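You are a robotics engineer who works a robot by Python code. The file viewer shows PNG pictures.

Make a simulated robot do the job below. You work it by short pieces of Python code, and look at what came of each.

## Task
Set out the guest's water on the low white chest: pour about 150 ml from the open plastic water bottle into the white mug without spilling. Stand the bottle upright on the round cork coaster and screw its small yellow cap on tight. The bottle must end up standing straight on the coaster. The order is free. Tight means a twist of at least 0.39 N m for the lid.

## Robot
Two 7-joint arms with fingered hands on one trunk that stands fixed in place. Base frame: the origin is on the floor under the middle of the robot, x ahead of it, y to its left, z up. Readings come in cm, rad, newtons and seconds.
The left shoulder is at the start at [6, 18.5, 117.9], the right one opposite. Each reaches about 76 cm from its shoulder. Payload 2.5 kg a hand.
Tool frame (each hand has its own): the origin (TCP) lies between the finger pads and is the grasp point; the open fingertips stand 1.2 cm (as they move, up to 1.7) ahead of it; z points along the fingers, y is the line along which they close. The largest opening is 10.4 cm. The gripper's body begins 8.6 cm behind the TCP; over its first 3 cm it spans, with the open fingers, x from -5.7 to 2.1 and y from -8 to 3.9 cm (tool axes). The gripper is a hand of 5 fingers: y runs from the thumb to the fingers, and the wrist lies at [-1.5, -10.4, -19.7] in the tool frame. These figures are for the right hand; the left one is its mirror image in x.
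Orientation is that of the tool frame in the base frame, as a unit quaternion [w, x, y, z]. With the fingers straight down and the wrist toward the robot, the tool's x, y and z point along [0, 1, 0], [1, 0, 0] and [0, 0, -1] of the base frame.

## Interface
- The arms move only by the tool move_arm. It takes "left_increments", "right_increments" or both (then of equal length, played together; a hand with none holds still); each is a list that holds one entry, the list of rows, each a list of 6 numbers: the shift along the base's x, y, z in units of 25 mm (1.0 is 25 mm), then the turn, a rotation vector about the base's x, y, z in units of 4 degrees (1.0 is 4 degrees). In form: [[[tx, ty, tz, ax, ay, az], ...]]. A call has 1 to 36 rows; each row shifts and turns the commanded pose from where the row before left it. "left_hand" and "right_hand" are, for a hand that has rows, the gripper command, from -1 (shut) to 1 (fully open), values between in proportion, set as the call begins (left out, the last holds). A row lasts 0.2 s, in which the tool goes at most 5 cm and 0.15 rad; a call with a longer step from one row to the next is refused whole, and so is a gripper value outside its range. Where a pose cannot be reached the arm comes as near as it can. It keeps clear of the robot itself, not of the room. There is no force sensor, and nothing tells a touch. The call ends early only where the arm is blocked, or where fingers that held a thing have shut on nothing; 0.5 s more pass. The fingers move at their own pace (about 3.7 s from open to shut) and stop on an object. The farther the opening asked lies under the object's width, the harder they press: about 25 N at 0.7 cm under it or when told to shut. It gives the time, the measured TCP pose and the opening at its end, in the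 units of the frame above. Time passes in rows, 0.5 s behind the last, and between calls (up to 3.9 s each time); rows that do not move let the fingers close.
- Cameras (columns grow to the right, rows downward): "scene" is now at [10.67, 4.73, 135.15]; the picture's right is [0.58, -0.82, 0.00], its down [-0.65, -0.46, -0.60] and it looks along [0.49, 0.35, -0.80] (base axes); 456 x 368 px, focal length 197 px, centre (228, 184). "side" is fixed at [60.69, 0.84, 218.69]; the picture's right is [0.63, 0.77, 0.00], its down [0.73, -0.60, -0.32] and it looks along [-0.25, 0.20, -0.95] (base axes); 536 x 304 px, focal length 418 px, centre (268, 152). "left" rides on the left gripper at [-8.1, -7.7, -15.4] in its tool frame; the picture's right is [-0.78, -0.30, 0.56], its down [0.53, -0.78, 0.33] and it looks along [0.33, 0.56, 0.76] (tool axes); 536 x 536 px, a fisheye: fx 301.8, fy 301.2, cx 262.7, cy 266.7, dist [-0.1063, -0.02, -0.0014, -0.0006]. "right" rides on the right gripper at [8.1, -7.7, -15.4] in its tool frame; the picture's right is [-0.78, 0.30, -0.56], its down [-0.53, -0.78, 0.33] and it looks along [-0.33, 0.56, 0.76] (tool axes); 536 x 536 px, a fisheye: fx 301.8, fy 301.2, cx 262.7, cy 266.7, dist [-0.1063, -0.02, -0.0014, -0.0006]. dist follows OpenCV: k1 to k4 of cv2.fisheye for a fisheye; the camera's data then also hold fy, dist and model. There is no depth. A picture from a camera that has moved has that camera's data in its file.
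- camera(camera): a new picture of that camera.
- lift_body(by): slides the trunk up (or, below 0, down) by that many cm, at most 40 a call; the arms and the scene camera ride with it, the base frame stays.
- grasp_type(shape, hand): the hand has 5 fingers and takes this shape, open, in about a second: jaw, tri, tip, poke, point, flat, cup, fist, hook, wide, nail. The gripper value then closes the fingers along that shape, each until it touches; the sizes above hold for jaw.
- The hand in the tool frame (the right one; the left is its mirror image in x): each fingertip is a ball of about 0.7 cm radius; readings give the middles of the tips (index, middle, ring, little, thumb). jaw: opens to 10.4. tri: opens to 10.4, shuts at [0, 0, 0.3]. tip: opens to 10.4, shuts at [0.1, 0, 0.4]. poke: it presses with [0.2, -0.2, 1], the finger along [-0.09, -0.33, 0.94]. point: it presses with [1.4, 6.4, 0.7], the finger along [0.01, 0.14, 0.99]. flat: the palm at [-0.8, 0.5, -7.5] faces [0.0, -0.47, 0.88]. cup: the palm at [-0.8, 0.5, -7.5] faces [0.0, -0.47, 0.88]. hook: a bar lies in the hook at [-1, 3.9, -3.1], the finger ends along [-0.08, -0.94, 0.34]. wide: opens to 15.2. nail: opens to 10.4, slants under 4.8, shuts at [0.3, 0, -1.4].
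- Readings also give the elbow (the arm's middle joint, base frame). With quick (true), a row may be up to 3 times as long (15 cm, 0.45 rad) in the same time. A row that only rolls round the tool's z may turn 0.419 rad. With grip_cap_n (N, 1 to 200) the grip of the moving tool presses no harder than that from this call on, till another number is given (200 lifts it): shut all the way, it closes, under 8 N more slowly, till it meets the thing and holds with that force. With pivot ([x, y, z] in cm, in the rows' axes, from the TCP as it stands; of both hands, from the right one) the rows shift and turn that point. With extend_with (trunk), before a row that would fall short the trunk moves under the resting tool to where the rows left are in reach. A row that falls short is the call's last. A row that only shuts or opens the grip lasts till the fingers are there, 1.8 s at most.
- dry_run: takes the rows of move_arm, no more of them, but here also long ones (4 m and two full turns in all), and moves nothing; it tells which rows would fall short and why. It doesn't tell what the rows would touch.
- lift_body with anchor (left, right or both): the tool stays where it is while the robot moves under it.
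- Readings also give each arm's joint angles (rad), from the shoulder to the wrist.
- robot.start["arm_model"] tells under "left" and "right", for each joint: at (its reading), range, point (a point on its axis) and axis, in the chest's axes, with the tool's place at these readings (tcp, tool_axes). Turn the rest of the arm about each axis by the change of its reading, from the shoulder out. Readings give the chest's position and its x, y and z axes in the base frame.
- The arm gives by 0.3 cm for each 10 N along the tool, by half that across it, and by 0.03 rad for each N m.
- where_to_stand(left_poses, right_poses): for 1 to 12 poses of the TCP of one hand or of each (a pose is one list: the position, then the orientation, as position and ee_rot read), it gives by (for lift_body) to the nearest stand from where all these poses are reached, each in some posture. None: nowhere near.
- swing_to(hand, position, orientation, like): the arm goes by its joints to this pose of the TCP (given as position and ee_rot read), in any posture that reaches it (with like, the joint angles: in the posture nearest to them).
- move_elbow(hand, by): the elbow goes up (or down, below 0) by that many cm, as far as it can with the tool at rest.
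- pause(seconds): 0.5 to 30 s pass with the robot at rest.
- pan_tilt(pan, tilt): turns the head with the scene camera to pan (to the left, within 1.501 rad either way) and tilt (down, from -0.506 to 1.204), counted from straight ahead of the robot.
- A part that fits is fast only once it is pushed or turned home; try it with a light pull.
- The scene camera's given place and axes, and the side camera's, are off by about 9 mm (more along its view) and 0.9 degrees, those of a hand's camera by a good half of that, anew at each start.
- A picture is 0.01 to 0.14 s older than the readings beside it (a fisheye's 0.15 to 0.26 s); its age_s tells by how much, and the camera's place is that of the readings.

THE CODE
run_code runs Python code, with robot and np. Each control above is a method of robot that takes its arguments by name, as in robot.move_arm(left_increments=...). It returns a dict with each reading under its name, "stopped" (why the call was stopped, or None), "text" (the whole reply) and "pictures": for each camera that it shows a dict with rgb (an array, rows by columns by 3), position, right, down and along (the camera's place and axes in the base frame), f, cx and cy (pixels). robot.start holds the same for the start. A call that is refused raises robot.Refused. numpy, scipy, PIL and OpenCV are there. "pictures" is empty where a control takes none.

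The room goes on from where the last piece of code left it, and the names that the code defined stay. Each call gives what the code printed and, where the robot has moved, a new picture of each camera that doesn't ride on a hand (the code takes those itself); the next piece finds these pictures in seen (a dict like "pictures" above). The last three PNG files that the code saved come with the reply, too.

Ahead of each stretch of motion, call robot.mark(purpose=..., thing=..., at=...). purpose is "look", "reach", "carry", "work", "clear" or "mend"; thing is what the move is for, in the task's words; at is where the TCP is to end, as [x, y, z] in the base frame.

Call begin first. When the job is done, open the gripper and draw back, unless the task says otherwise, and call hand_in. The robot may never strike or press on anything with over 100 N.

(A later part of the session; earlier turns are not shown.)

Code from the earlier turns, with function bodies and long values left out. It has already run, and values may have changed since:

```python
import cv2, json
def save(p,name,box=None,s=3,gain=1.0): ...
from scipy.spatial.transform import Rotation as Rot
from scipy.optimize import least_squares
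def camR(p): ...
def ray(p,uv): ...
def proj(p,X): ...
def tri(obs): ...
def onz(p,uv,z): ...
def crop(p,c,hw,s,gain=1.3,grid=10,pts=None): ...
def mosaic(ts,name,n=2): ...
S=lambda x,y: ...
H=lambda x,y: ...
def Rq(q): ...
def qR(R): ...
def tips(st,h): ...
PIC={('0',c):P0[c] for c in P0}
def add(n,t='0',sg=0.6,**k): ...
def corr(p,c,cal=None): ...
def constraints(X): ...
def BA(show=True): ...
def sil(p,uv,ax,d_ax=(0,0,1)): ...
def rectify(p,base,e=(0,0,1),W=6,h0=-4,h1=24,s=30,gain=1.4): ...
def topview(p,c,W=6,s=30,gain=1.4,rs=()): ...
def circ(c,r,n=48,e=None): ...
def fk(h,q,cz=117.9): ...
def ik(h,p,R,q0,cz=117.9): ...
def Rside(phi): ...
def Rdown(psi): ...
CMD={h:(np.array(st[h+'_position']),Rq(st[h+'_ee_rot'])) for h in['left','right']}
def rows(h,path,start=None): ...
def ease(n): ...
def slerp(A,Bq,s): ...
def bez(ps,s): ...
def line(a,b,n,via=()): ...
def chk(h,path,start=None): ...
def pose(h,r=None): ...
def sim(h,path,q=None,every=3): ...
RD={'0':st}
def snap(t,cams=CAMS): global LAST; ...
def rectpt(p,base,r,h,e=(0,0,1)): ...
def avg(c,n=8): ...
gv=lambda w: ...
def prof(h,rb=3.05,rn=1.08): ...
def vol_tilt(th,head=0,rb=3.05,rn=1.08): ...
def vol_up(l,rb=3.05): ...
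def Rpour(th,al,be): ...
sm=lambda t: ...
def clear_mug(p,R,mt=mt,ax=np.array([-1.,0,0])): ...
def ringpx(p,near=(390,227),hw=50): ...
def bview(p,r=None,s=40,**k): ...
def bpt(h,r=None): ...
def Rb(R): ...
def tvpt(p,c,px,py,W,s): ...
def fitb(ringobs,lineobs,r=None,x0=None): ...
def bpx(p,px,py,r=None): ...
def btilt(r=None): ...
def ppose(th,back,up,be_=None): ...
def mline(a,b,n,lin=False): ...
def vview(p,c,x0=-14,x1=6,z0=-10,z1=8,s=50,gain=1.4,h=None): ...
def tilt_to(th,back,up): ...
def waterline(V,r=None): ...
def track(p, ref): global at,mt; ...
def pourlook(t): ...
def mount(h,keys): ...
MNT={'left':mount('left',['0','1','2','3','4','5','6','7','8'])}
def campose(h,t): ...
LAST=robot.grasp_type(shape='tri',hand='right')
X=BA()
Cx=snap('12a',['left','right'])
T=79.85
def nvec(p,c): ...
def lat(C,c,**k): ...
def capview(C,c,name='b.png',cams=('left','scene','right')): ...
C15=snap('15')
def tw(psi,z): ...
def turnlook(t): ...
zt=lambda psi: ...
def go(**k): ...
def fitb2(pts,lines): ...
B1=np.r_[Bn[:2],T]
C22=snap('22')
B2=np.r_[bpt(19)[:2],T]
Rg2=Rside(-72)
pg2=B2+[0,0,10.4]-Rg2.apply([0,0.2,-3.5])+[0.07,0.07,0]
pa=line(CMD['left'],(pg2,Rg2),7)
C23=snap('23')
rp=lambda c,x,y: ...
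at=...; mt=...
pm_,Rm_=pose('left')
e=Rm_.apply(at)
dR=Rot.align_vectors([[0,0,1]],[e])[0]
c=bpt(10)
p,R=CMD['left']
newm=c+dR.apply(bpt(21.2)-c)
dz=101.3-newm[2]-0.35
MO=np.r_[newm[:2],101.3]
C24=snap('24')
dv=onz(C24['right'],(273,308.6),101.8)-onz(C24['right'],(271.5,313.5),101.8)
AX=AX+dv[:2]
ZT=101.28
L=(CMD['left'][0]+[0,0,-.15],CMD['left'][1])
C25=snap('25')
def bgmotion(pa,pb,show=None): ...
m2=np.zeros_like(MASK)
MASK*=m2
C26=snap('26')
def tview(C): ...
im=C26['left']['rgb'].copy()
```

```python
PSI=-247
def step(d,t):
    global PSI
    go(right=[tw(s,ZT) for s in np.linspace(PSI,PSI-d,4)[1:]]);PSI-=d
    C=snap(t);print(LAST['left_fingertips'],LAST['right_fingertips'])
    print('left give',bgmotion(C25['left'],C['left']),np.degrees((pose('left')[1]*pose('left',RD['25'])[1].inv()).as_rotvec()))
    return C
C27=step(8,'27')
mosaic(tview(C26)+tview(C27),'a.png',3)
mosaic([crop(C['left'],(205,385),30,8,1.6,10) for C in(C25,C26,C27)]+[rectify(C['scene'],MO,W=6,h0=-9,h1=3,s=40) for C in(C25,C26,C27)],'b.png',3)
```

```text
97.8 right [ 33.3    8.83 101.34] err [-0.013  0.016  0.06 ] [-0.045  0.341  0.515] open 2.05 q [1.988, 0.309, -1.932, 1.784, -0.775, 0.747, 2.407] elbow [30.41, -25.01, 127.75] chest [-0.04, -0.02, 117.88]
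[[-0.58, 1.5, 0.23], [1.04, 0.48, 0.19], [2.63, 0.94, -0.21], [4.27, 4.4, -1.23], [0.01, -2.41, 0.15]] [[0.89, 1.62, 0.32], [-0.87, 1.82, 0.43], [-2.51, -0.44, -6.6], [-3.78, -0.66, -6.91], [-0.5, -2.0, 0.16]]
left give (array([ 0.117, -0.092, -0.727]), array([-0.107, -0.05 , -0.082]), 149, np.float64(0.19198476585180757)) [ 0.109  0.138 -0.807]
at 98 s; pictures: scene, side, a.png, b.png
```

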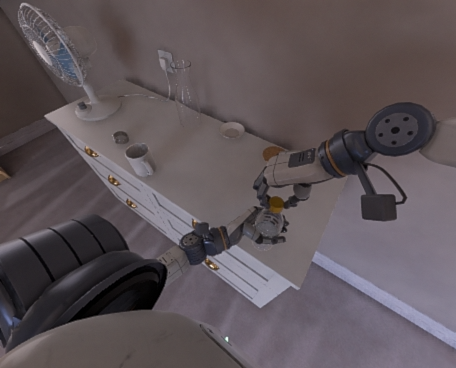

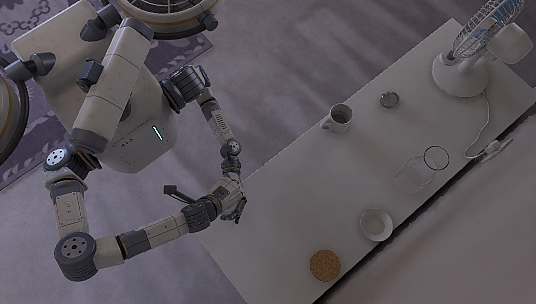

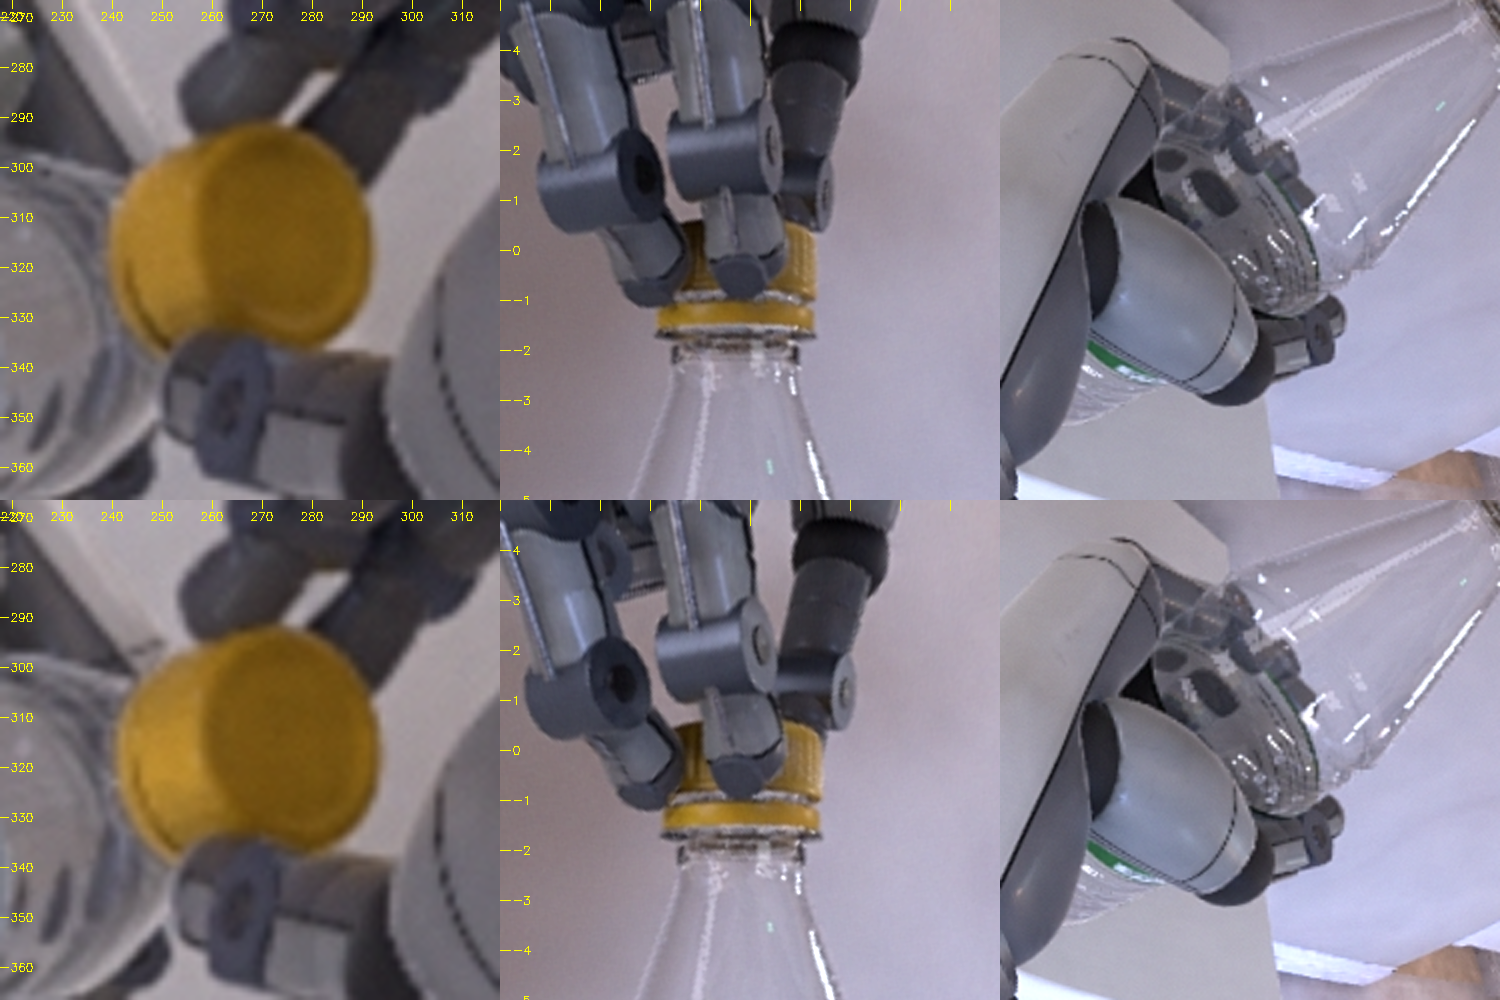

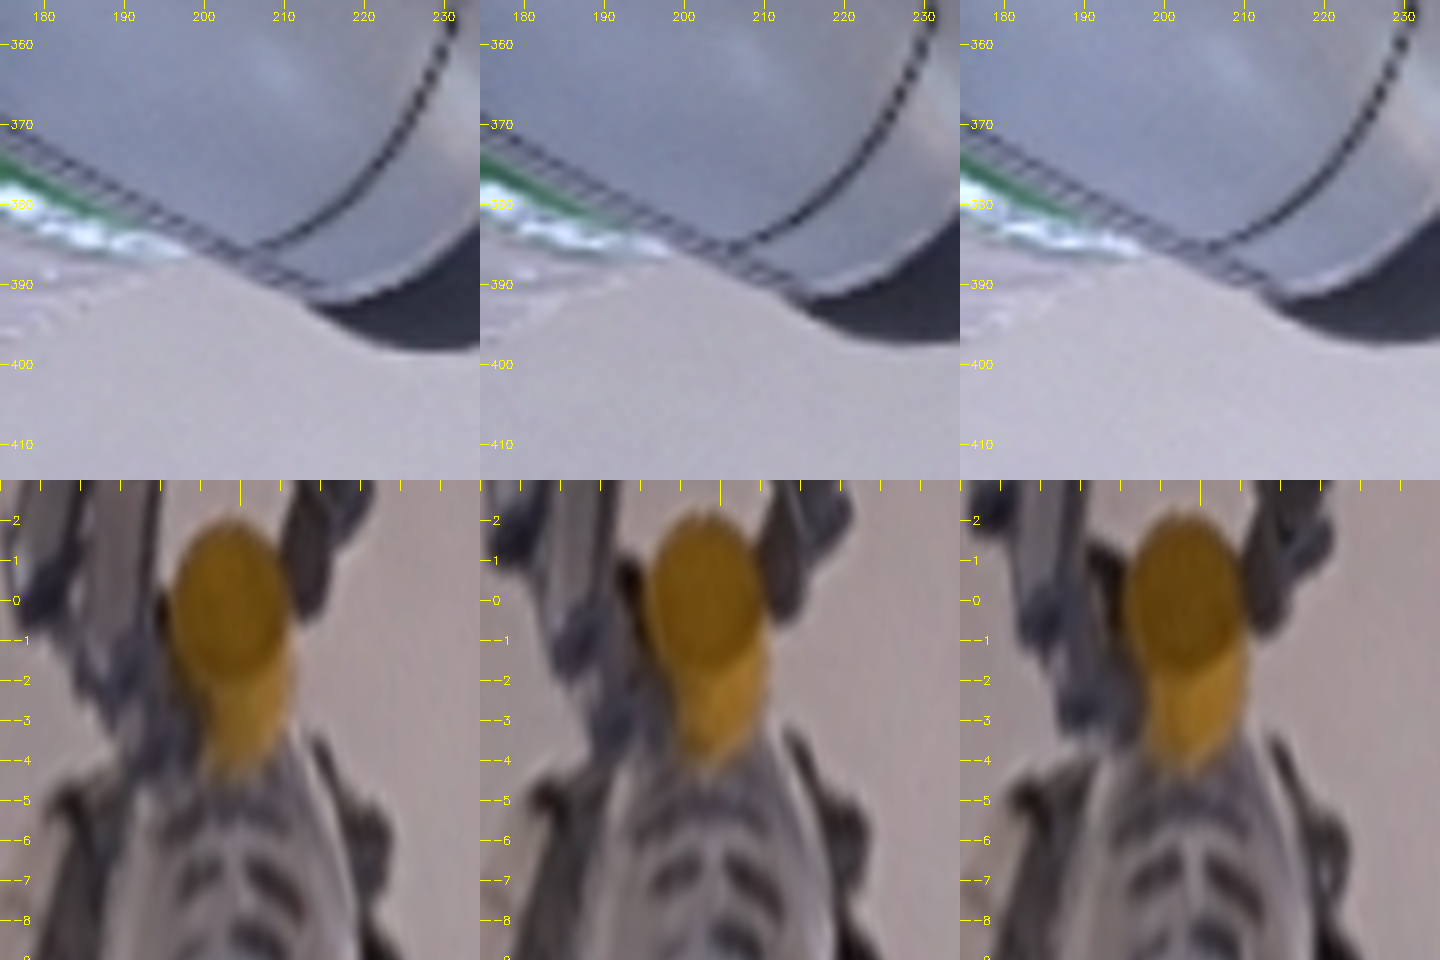

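```python
C28=step(8,'28')
mosaic(tview(C27)+tview(C28),'a.png',3)
```

```text
98.9 right [ 33.19   8.82 101.3 ] err [-0.139  0.003  0.02 ] [0.194 0.586 0.339] open 1.88 q [2.066, 0.309, -2.007, 1.859, -0.806, 0.614, 2.581] elbow [29.48, -24.96, 129.58] chest [-0.02, -0.02, 117.87]
[[-0.59, 1.61, 0.21], [1.04, 0.48, 0.19], [2.66, 0.91, -0.24], [4.33, 4.53, -1.31], [-0.06, -2.3, 0.15]] [[0.73, 0.93, 0.06], [-0.84, 1.46, 0.12], [-2.51, -0.44, -6.6], [-3.78, -0.66, -6.91], [1.29, -0.51, -0.18]]
left give (array([ 0.173, -0.228, -1.072]), array([-0.114, -0.088, -0.081]), 149, np.float64(0.2240950386555307)) [ 0.23   0.16  -1.275]
at 99 s; pictures: scene, side, a.png
```

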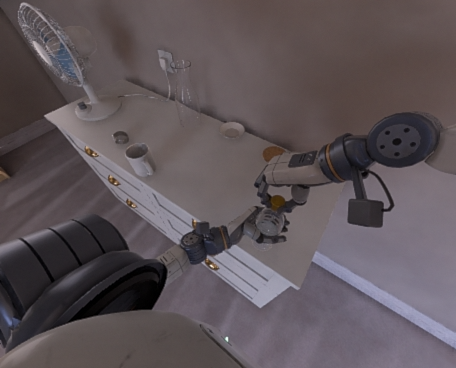

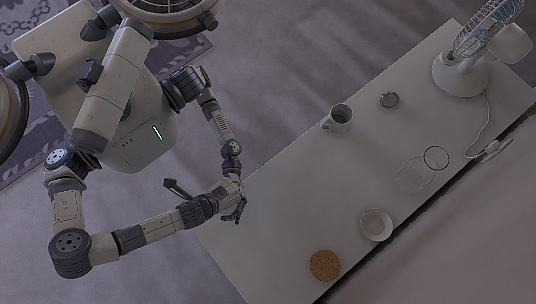

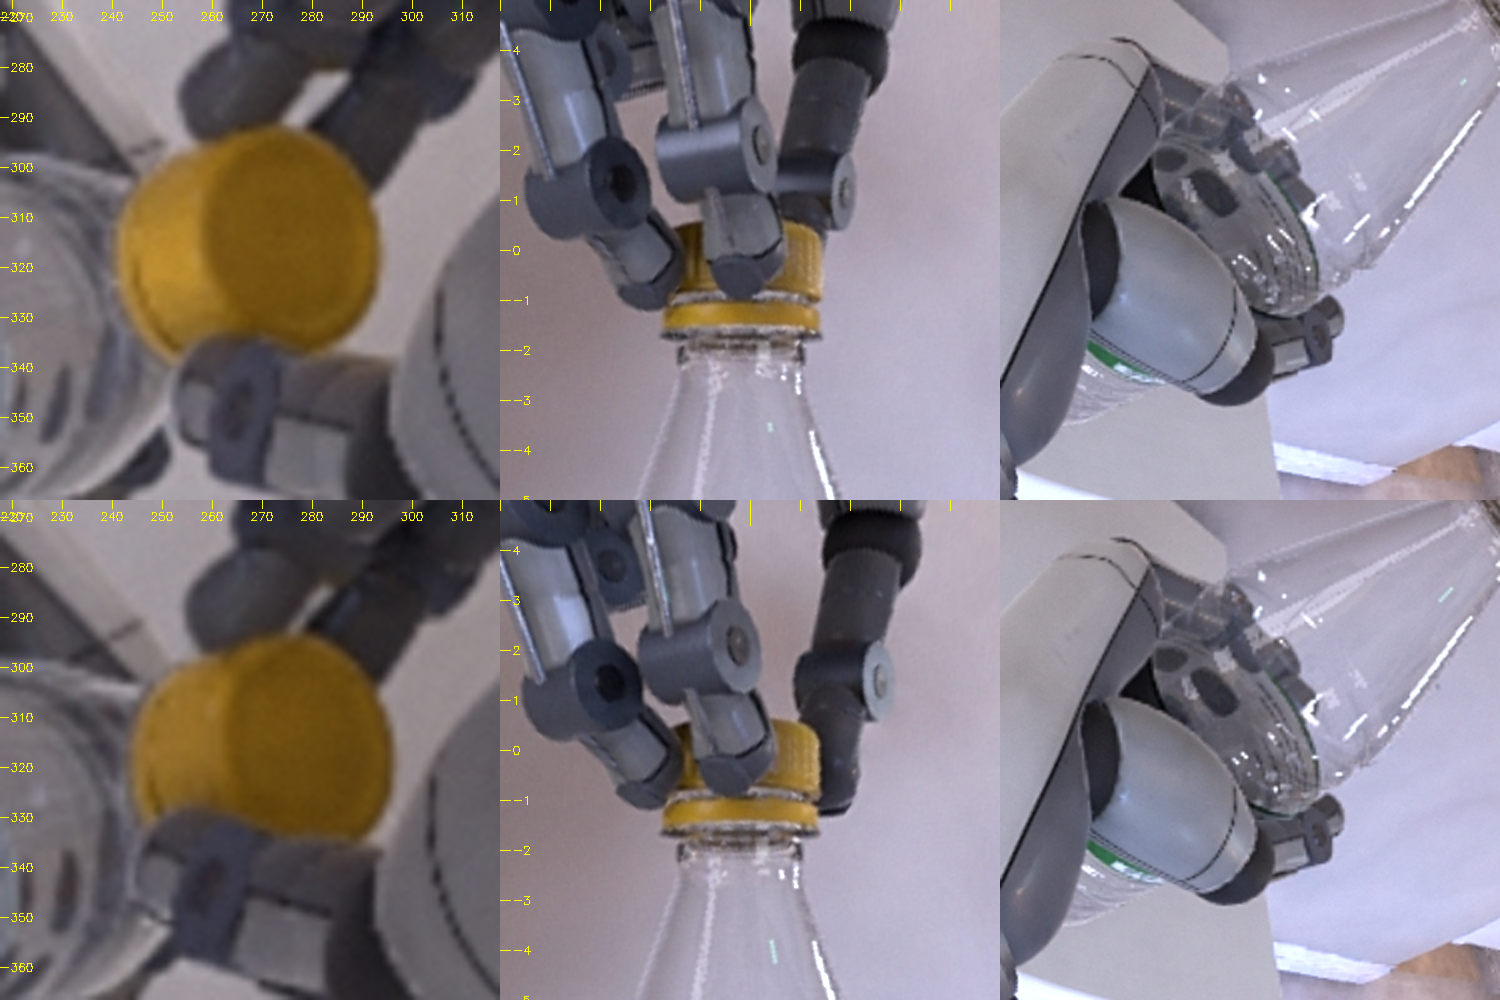

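```python
C29=snap('29');print('left give',bgmotion(C25['left'],C29['left']))
mosaic(tview(C28)+tview(C29),'a.png',3)
mosaic([rectify(C29[c],np.r_[MO[:2],T],h0=-6,h1=26,s=32,W=8) for c in['left','scene','right']],'c.png',3)
```

```text
left give (array([ 0.162, -0.142, -1.145]), array([-0.074, -0.088, -0.056]), 147, np.float64(0.3792535709888297))
at 99 s; pictures: a.png, c.png
```

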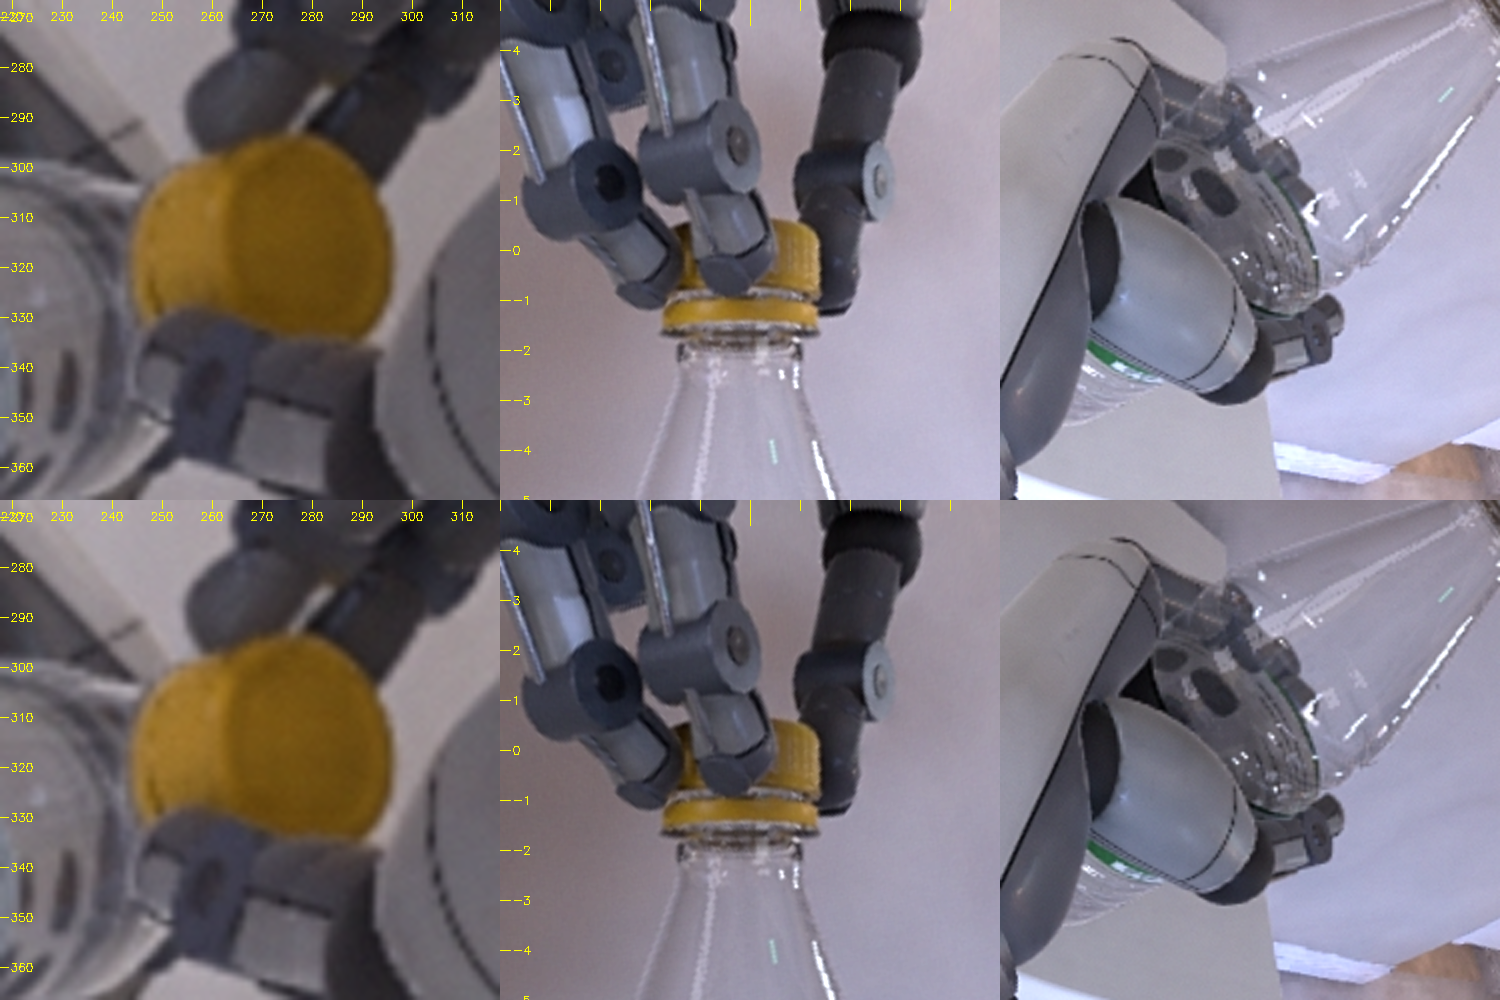

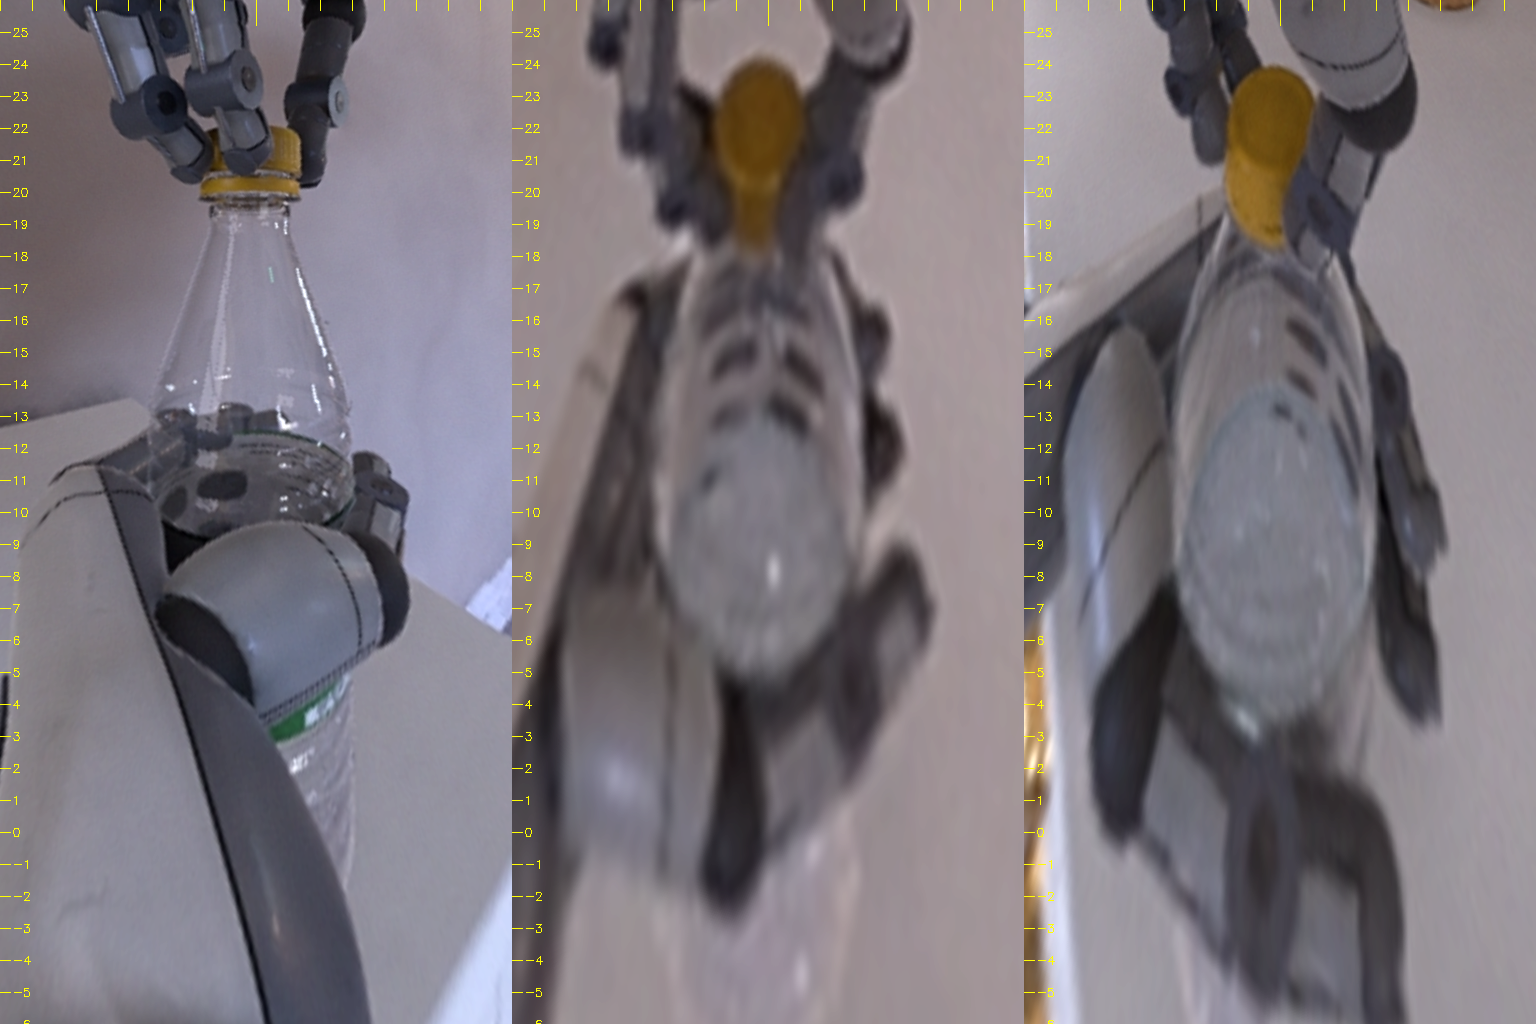

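```python
robot.mark(purpose='clear',thing='small yellow cap',at=CMD['right'][0].tolist())
try: go(right=[CMD['right']],right_hand=gv(5.2))
except RuntimeError as ex: print(ex)
C30=snap('30');print(LAST['left_fingertips'],LAST['right_fingertips']);print('left give',bgmotion(C25['left'],C30['left']))
mosaic(tview(C24)+tview(C30),'a.png',3)
def unwrap(p,c,r,z0,z1,a0=-70,a1=70,s=10,sz=120,gain=1.6):
    c=np.array(c);v=p['position']-c;b=np.arctan2(v[1],v[0]) if a0 is not None else 0
    b=np.radians(140)
    aa,zz=np.meshgrid(b+np.radians(a0+np.arange((a1-a0)*s)/s),z1-np.arange(int((z1-z0)*sz))/sz)
    q=proj(p,c+np.stack([r*np.cos(aa),r*np.sin(aa),zz],-1)).astype(np.float32)
    return np.clip(cv2.remap(p['rgb'],q[...,0],q[...,1],cv2.INTER_CUBIC)*gain,0,255).astype(np.uint8)
mosaic([crop(C['left'],(385,200),40,8,1.8,10) for C in(C23,C24,C27,C30)],'b.png',2)
```

```text
100.2 right [ 33.48   8.84 101.2 ] err [ 0.151  0.023 -0.08 ] [-0.128  0.222 -0.119] open 5.59 q [2.073, 0.309, -2.012, 1.857, -0.812, 0.613, 2.588] elbow [29.29, -25.04, 129.85] chest [-0.03, -0.0, 117.87]
[[-0.49, 1.61, 0.18], [1.06, 0.44, 0.24], [2.77, 0.92, -0.08], [4.24, 4.29, -1.29], [-0.32, -2.34, 0.18]] [[0.91, 3.33, 0.36], [-0.88, 3.32, 0.41], [-2.45, -0.72, -5.46], [-3.62, -0.83, -6.16], [-0.11, -3.67, 0.3]]
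left give (array([ 0.609, -0.726, -0.366]), array([ 0.044,  0.011, -0.096]), 150, np.float64(0.1493546078133276))
at 100 s; pictures: scene, side, a.png, b.png
```

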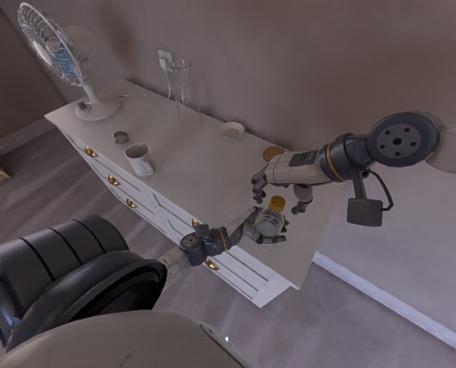

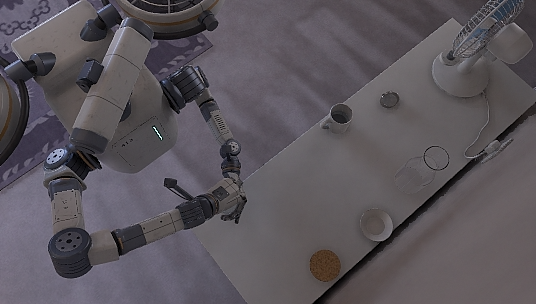

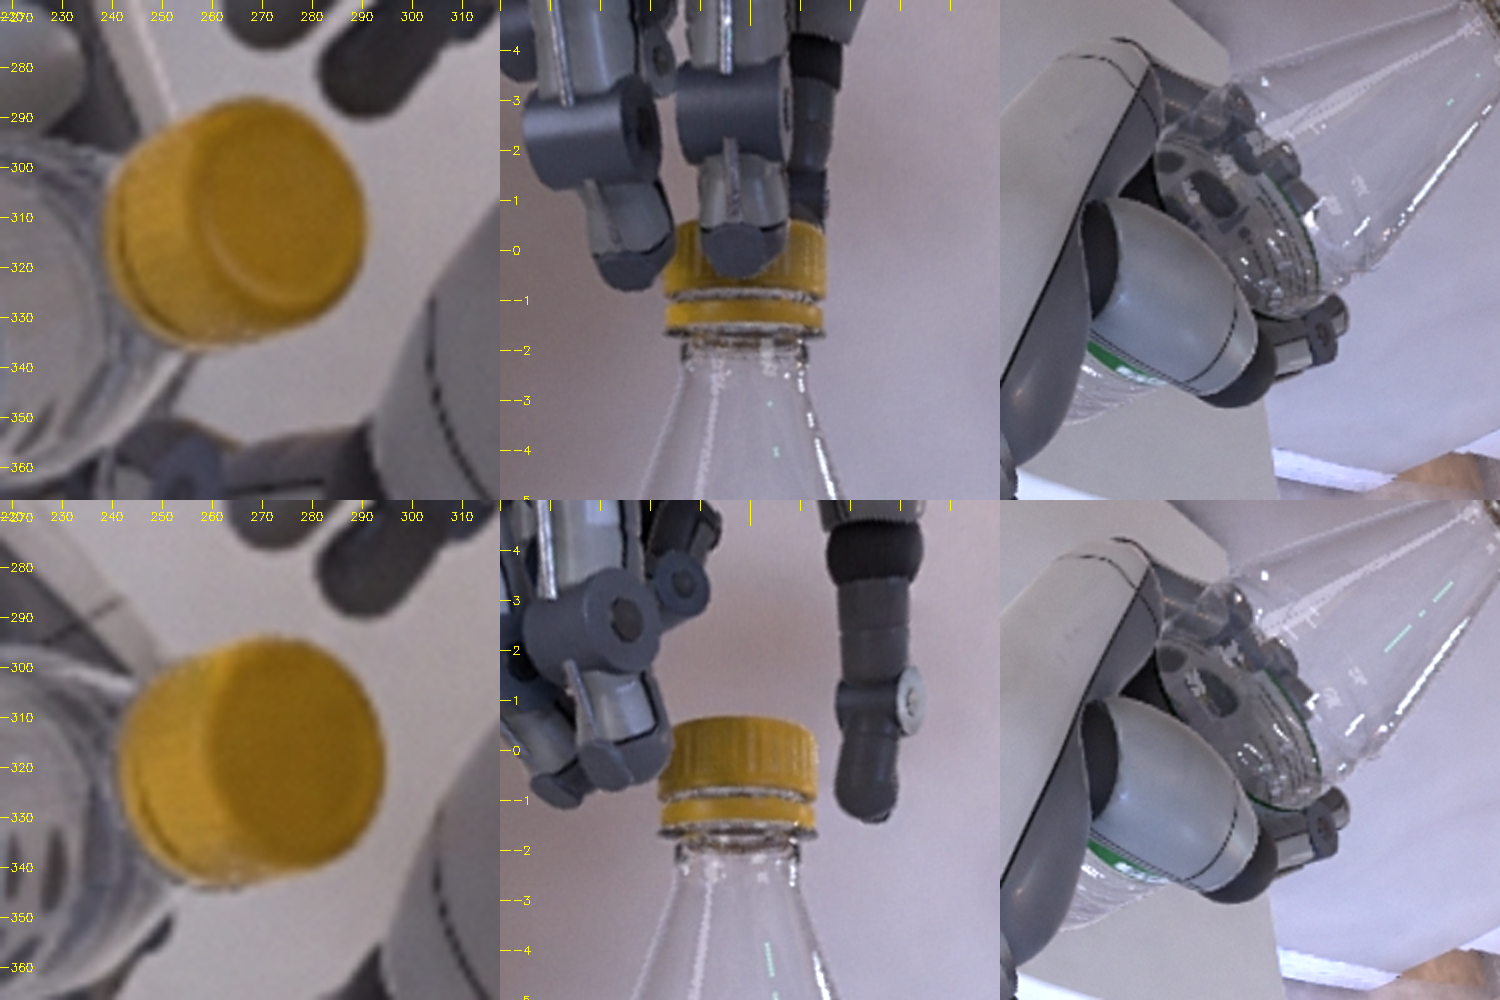

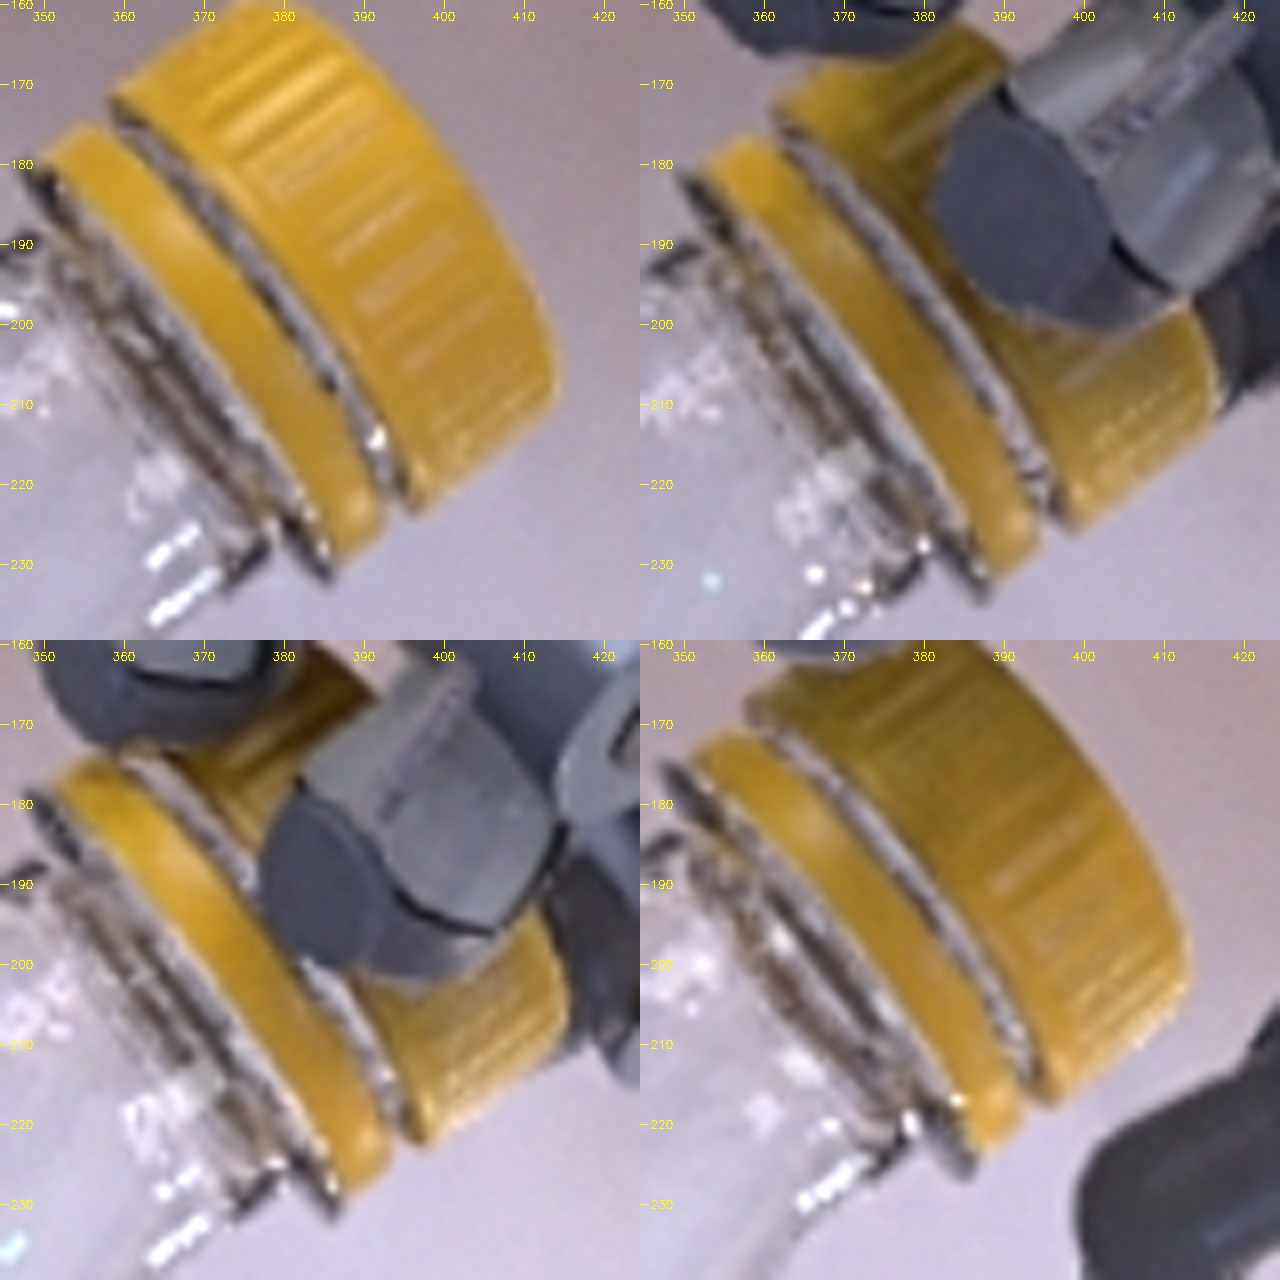

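```python
def pano(p,az0,az1,el0,el1,s=6):
    aa,ee=np.meshgrid(np.radians(az1-np.arange((az1-az0)*s)/s),np.radians(el1-np.arange((el1-el0)*s)/s))
    d=np.stack([np.cos(ee)*np.cos(aa),np.cos(ee)*np.sin(aa),np.sin(ee)],-1);return d
def plane(p,x0=25,x1=76,y0=10,y1=128,s=6):
    yy,xx=np.meshgrid(y1-np.arange((y1-y0)*s)/s,x1-np.arange((x1-x0)*s)/s)
    q=proj(p,np.stack([xx,yy,0*xx+79.95],-1)).astype(np.float32);return cv2.remap(p['rgb'],q[...,0],q[...,1],cv2.INTER_CUBIC)
MNT['right']=mount('right',['0','11','12','13','14','15','24','25'])
def cmdcam(t,psi):
    q,R=tw(psi,ZT);p=dict(PIC[(t,'right')]);p['position']=q+R.apply(MNT['right'][0]);p['right'],p['down'],p['along']=(R*MNT['right'][1]).as_matrix().T;return corr(p,'right')
def floorv(p,x0=-120,x1=40,y0=60,y1=260,s=2):
    d=pano(p,75,135,-55,-15,7);o=np.array([32,-2,116.7]);W=o+d*(-116.7/d[...,2:3])
    q=proj(p,W).astype(np.float32);return cv2.remap(p['rgb'],q[...,0],q[...,1],cv2.INTER_CUBIC)
FV=[floorv(cmdcam(t,ps)) for t,ps in[('25',-235),('26',-247),('27',-255),('28',-263),('30',-263)]]
mosaic(FV,'a.png',3)
for t in['24','25','26','27','28','30']: print(t,RD[t]['left_joint angles'],RD[t]['left_position'])
```

```text
[[  8.178  -7.678 -15.482]
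 [  8.151  -7.615 -15.423]
 [  8.202  -7.598 -15.469]
 [  8.166  -7.624 -15.35 ]
 [  7.957  -7.524 -15.32 ]
 [  8.091  -7.494 -15.409]
 [  8.107  -7.681 -15.191]
 [  8.016  -7.708 -15.512]]
24 [-0.555, 0.276, -0.108, 1.997, 2.157, -0.436, -0.473] [34.84, 5.19, 90.19]
25 [-0.553, 0.279, -0.11, 1.995, 2.157, -0.433, -0.466] [34.87, 5.21, 90.18]
26 [-0.548, 0.29, -0.108, 1.993, 2.157, -0.438, -0.459] [34.86, 5.26, 90.32]
27 [-0.546, 0.293, -0.11, 1.991, 2.157, -0.442, -0.457] [34.83, 5.22, 90.31]
28 [-0.536, 0.297, -0.117, 1.988, 2.154, -0.44, -0.454] [34.95, 4.98, 90.11]
30 [-0.55, 0.271, -0.099, 1.984, 2.161, -0.456, -0.487] [34.84, 5.11, 90.16]
at 100 s; pictures: a.png
```

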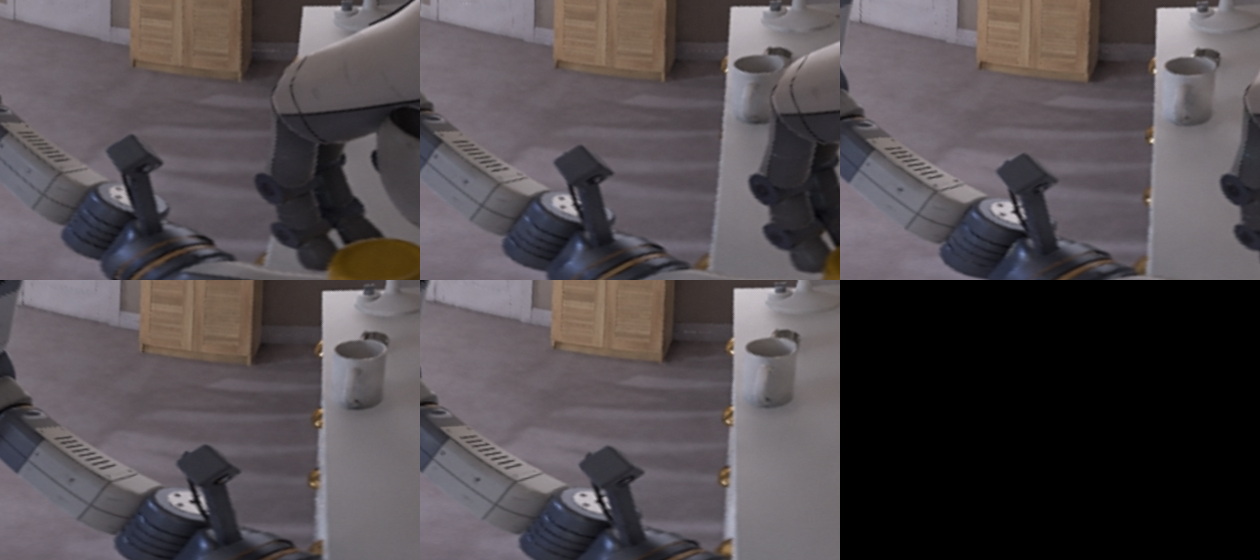

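```python
g=[cv2.cvtColor(f,cv2.COLOR_RGB2GRAY)[45:125,110:270].astype(np.float32) for f in FV];win=cv2.createHanningWindow(g[0].shape[::-1],cv2.CV_32F)
for x in g[1:]:
    w=np.eye(2,3,dtype=np.float32);w[0,2]=4;print(cv2.findTransformECC(g[0],x,w,cv2.MOTION_TRANSLATION)[1][:,2]/7)
CO=X['coaster'].copy();p0,R0=CMD['left']
Rk=Rot.from_euler('z',51,degrees=True)*R0;pk=np.r_[CO[:2]-[0.3,0],0]-Rk.apply(mt-11*at);pk[2]=90.2+0.45+1.8
n=28
pr0,Rr0=CMD['right'];prr=np.array([40,-13,111.])
pr_=[(bez([pr0,pr0+[0,0,8],pr0+[1,-3,10],prr],s),slerp(Rr0,Rdown(-238),s)) for s in sm(np.arange(1,n+1)/15)]
pl_=[(bez([p0,p0+[0,0,6],pk+[-10,-3,3],pk],s),slerp(R0,Rk,sm(s))) for s in sm((np.arange(1,n+1)-5)/(n-5))]
for a,b in list(zip(pl_,pr_))[:14:2]: print(np.round(a[0]+a[1].apply(mt),1),np.round(b[0],1))
chk('left',pl_);chk('right',pr_)
d=robot.dry_run(right_increments=[rows('right',pr_+[pr_[-1]])],left_increments=[rows('left',pl_+[(pk+[.3,0,-2],Rk)])])['text'];print(d)
assert 'every row is in reach' in d
robot.mark(purpose='carry',thing='plastic water bottle onto the round cork coaster',at=(pk+[0.3,0,-1.8]).tolist())
go(left=pl_,right=pr_)
C31=snap('31');print(LAST['left_fingertips'])
B3=np.r_[CO[:2],T+.45]
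mosaic([rectify(C31[c],B3,h0=-6,h1=26,s=32,W=8) for c in['left','scene','right']],'c.png',3)
mosaic([topview(C31['side'],B3+[0,0,h],8,32,rs=[r],gain=1.6) for h,r in[(0,5),(12,3.2),(23.5,1.5)]],'b.png',3)
```

```text
[0.534 0.047]
[0.989 0.247]
[1.418 0.661]
[0.195 0.209]
[ 33.7   8.7 100.7] [ 33.3   8.8 101.6]
[ 33.7   8.7 100.7] [ 33.4   8.7 103.6]
[ 33.7   8.7 100.7] [ 33.6   8.  106.4]
[ 33.7   8.7 101.1] [ 34.3   5.8 108.8]
[ 34.1   8.9 102.1] [ 35.6   1.6 110.3]
[ 35.4   9.5 103.3] [ 37.4  -4.5 110.9]
[ 38.1  10.8 104.4] [ 39.2 -10.4 111. ]
left 28 max step cm 3.2950936871730327 rad 0.08689866259218493
right 28 max step cm 3.308523914055223 rad 0.04356858947571035
every row is in reach
left fingertips at the last pose, as now bent (base frame): [[71.1, 21.7, 91.2], [70.6, 20.6, 89.5], [70.6, 21.3, 87.9], [70.8, 24.9, 86.5], [69.6, 18.1, 90.8]]
right fingertips at the last pose, as now bent (base frame): [[37.5, -10.7, 110.6], [39.1, -9.7, 110.6], [42.5, -12.3, 116.5], [43.5, -11.8, 117.2], [42.1, -16.1, 110.7]]
106.2 left [70.01 20.16 92.84] err [-0.011 -0.135  0.39 ] [ 0.142  0.01  -0.268] open 2.66 q [0.62, 0.19, -0.478, 0.874, 1.653, 0.538, 0.337] elbow [23.09, 22.8, 97.3] chest [-0.01, -0.01, 117.75]
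106.2 right [ 40.13 -13.   110.94] err [ 0.13  0.   -0.06] [-0.283  0.157 -0.314] open 5.25 q [1.997, 0.738, -1.761, 1.407, -0.637, 1.63, 1.747] elbow [25.3, -35.08, 126.13] chest [-0.01, -0.01, 117.75]
[[-0.49, 1.61, 0.18], [1.14, 0.5, 0.25], [2.74, 0.9, -0.12], [4.3, 4.55, -1.37], [-0.07, -2.29, 0.05]]
at 106 s; pictures: scene, side, c.png, b.png
```

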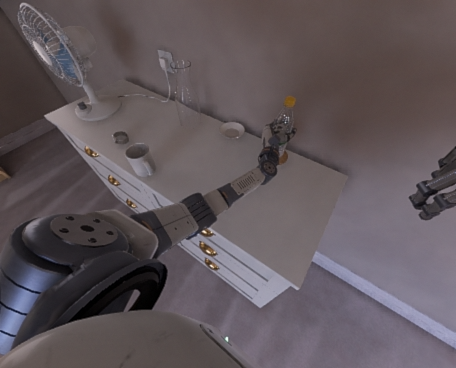

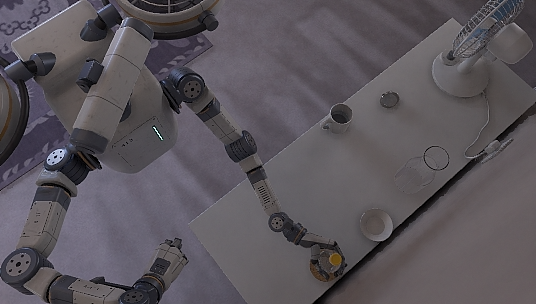

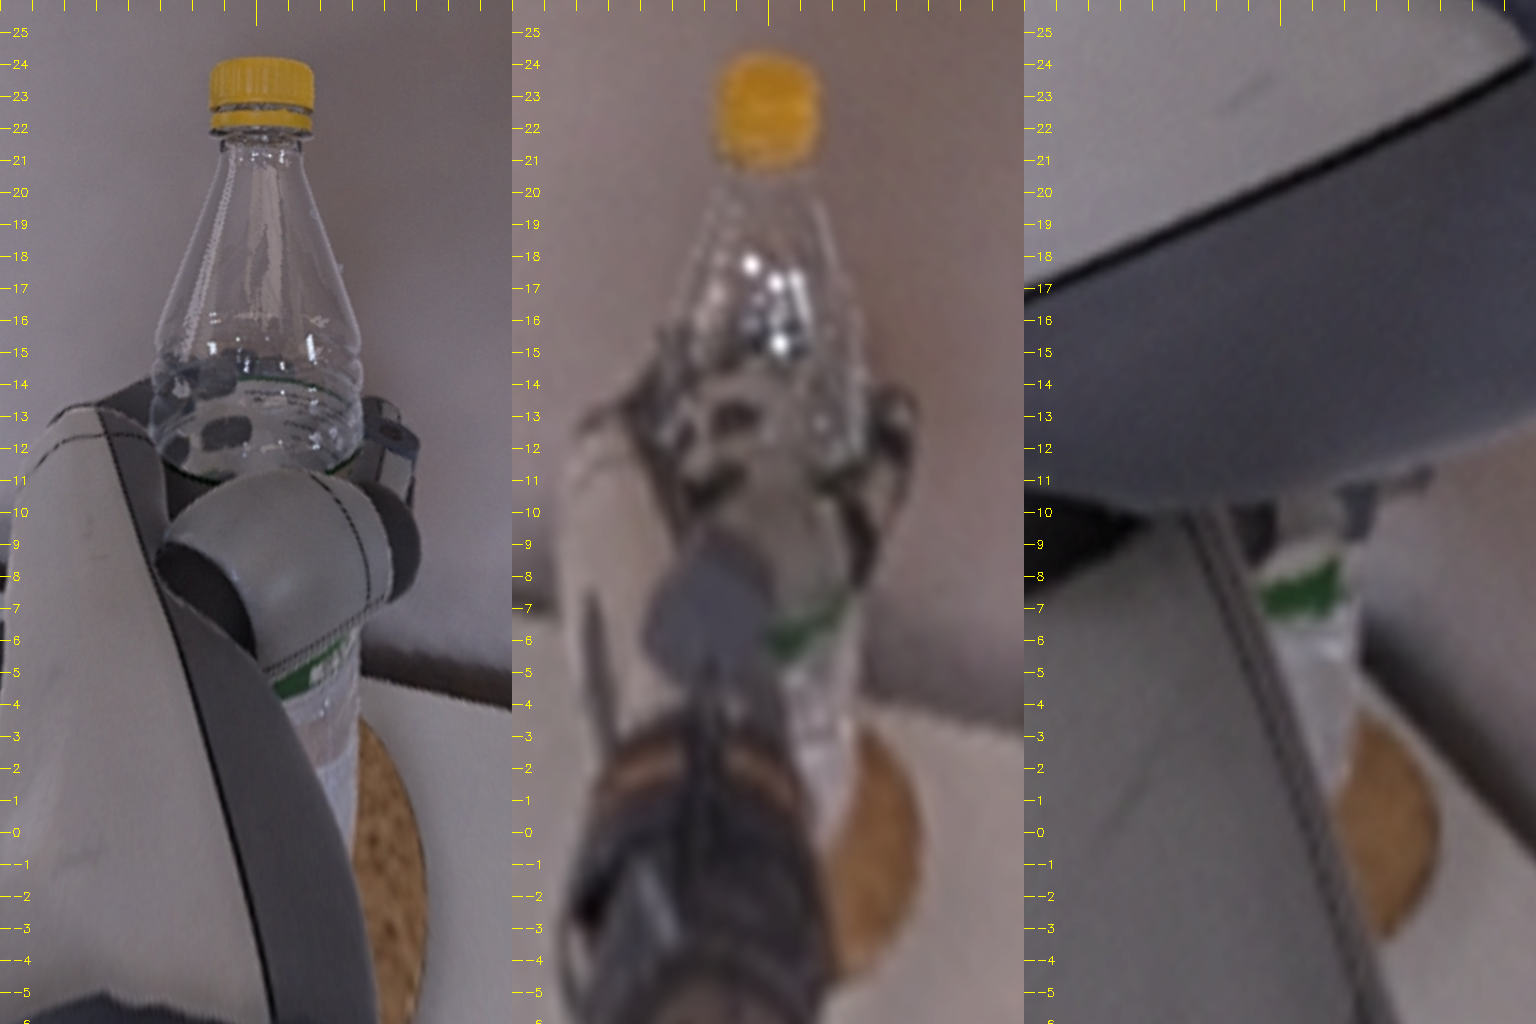

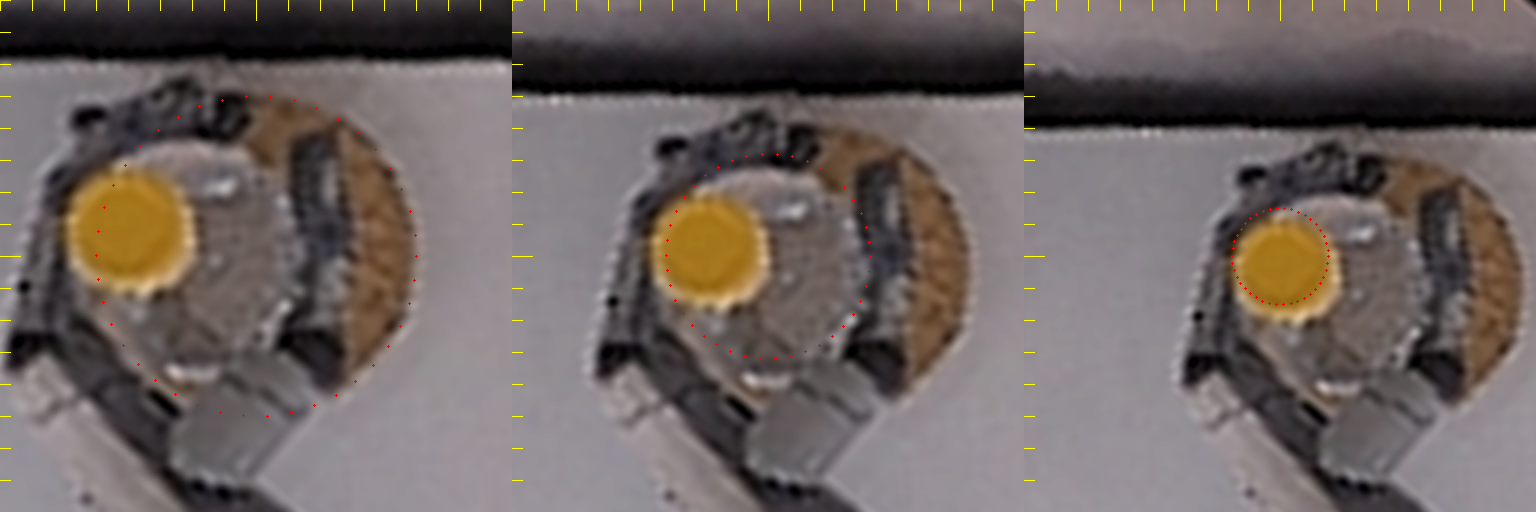

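```python
pd=pk+[0.35,-0.15,0];pd[2]=90.25
go(left=line(CMD['left'],(pd,Rk),7,via=[pk+[.35,-.15,-.6]]))
C32=snap('32');print(LAST['left_fingertips'])
mosaic([rectify(C32[c],B3,h0=-6,h1=26,s=32,W=8) for c in['left','scene','right']],'c.png',3)
mosaic([topview(C32['side'],B3+[0,0,h],8,32,rs=[r],gain=1.6) for h,r in[(0,5),(10,3.2),(21.7,1.5)]],'b.png',3)
```

```text
108.0 left [70.39 20.19 90.75] err [0.019 0.045 0.5  ] [ 0.301 -0.023 -0.109] open 2.67 q [0.686, 0.168, -0.562, 0.688, 1.52, 0.579, 0.559] elbow [24.41, 21.93, 98.24] chest [-0.07, 0.03, 117.83]
[[-0.49, 1.61, 0.18], [1.07, 0.46, 0.2], [2.69, 0.9, -0.22], [4.24, 4.41, -1.32], [-0.19, -2.35, 0.1]]
at 108 s; pictures: scene, side, c.png, b.png
```

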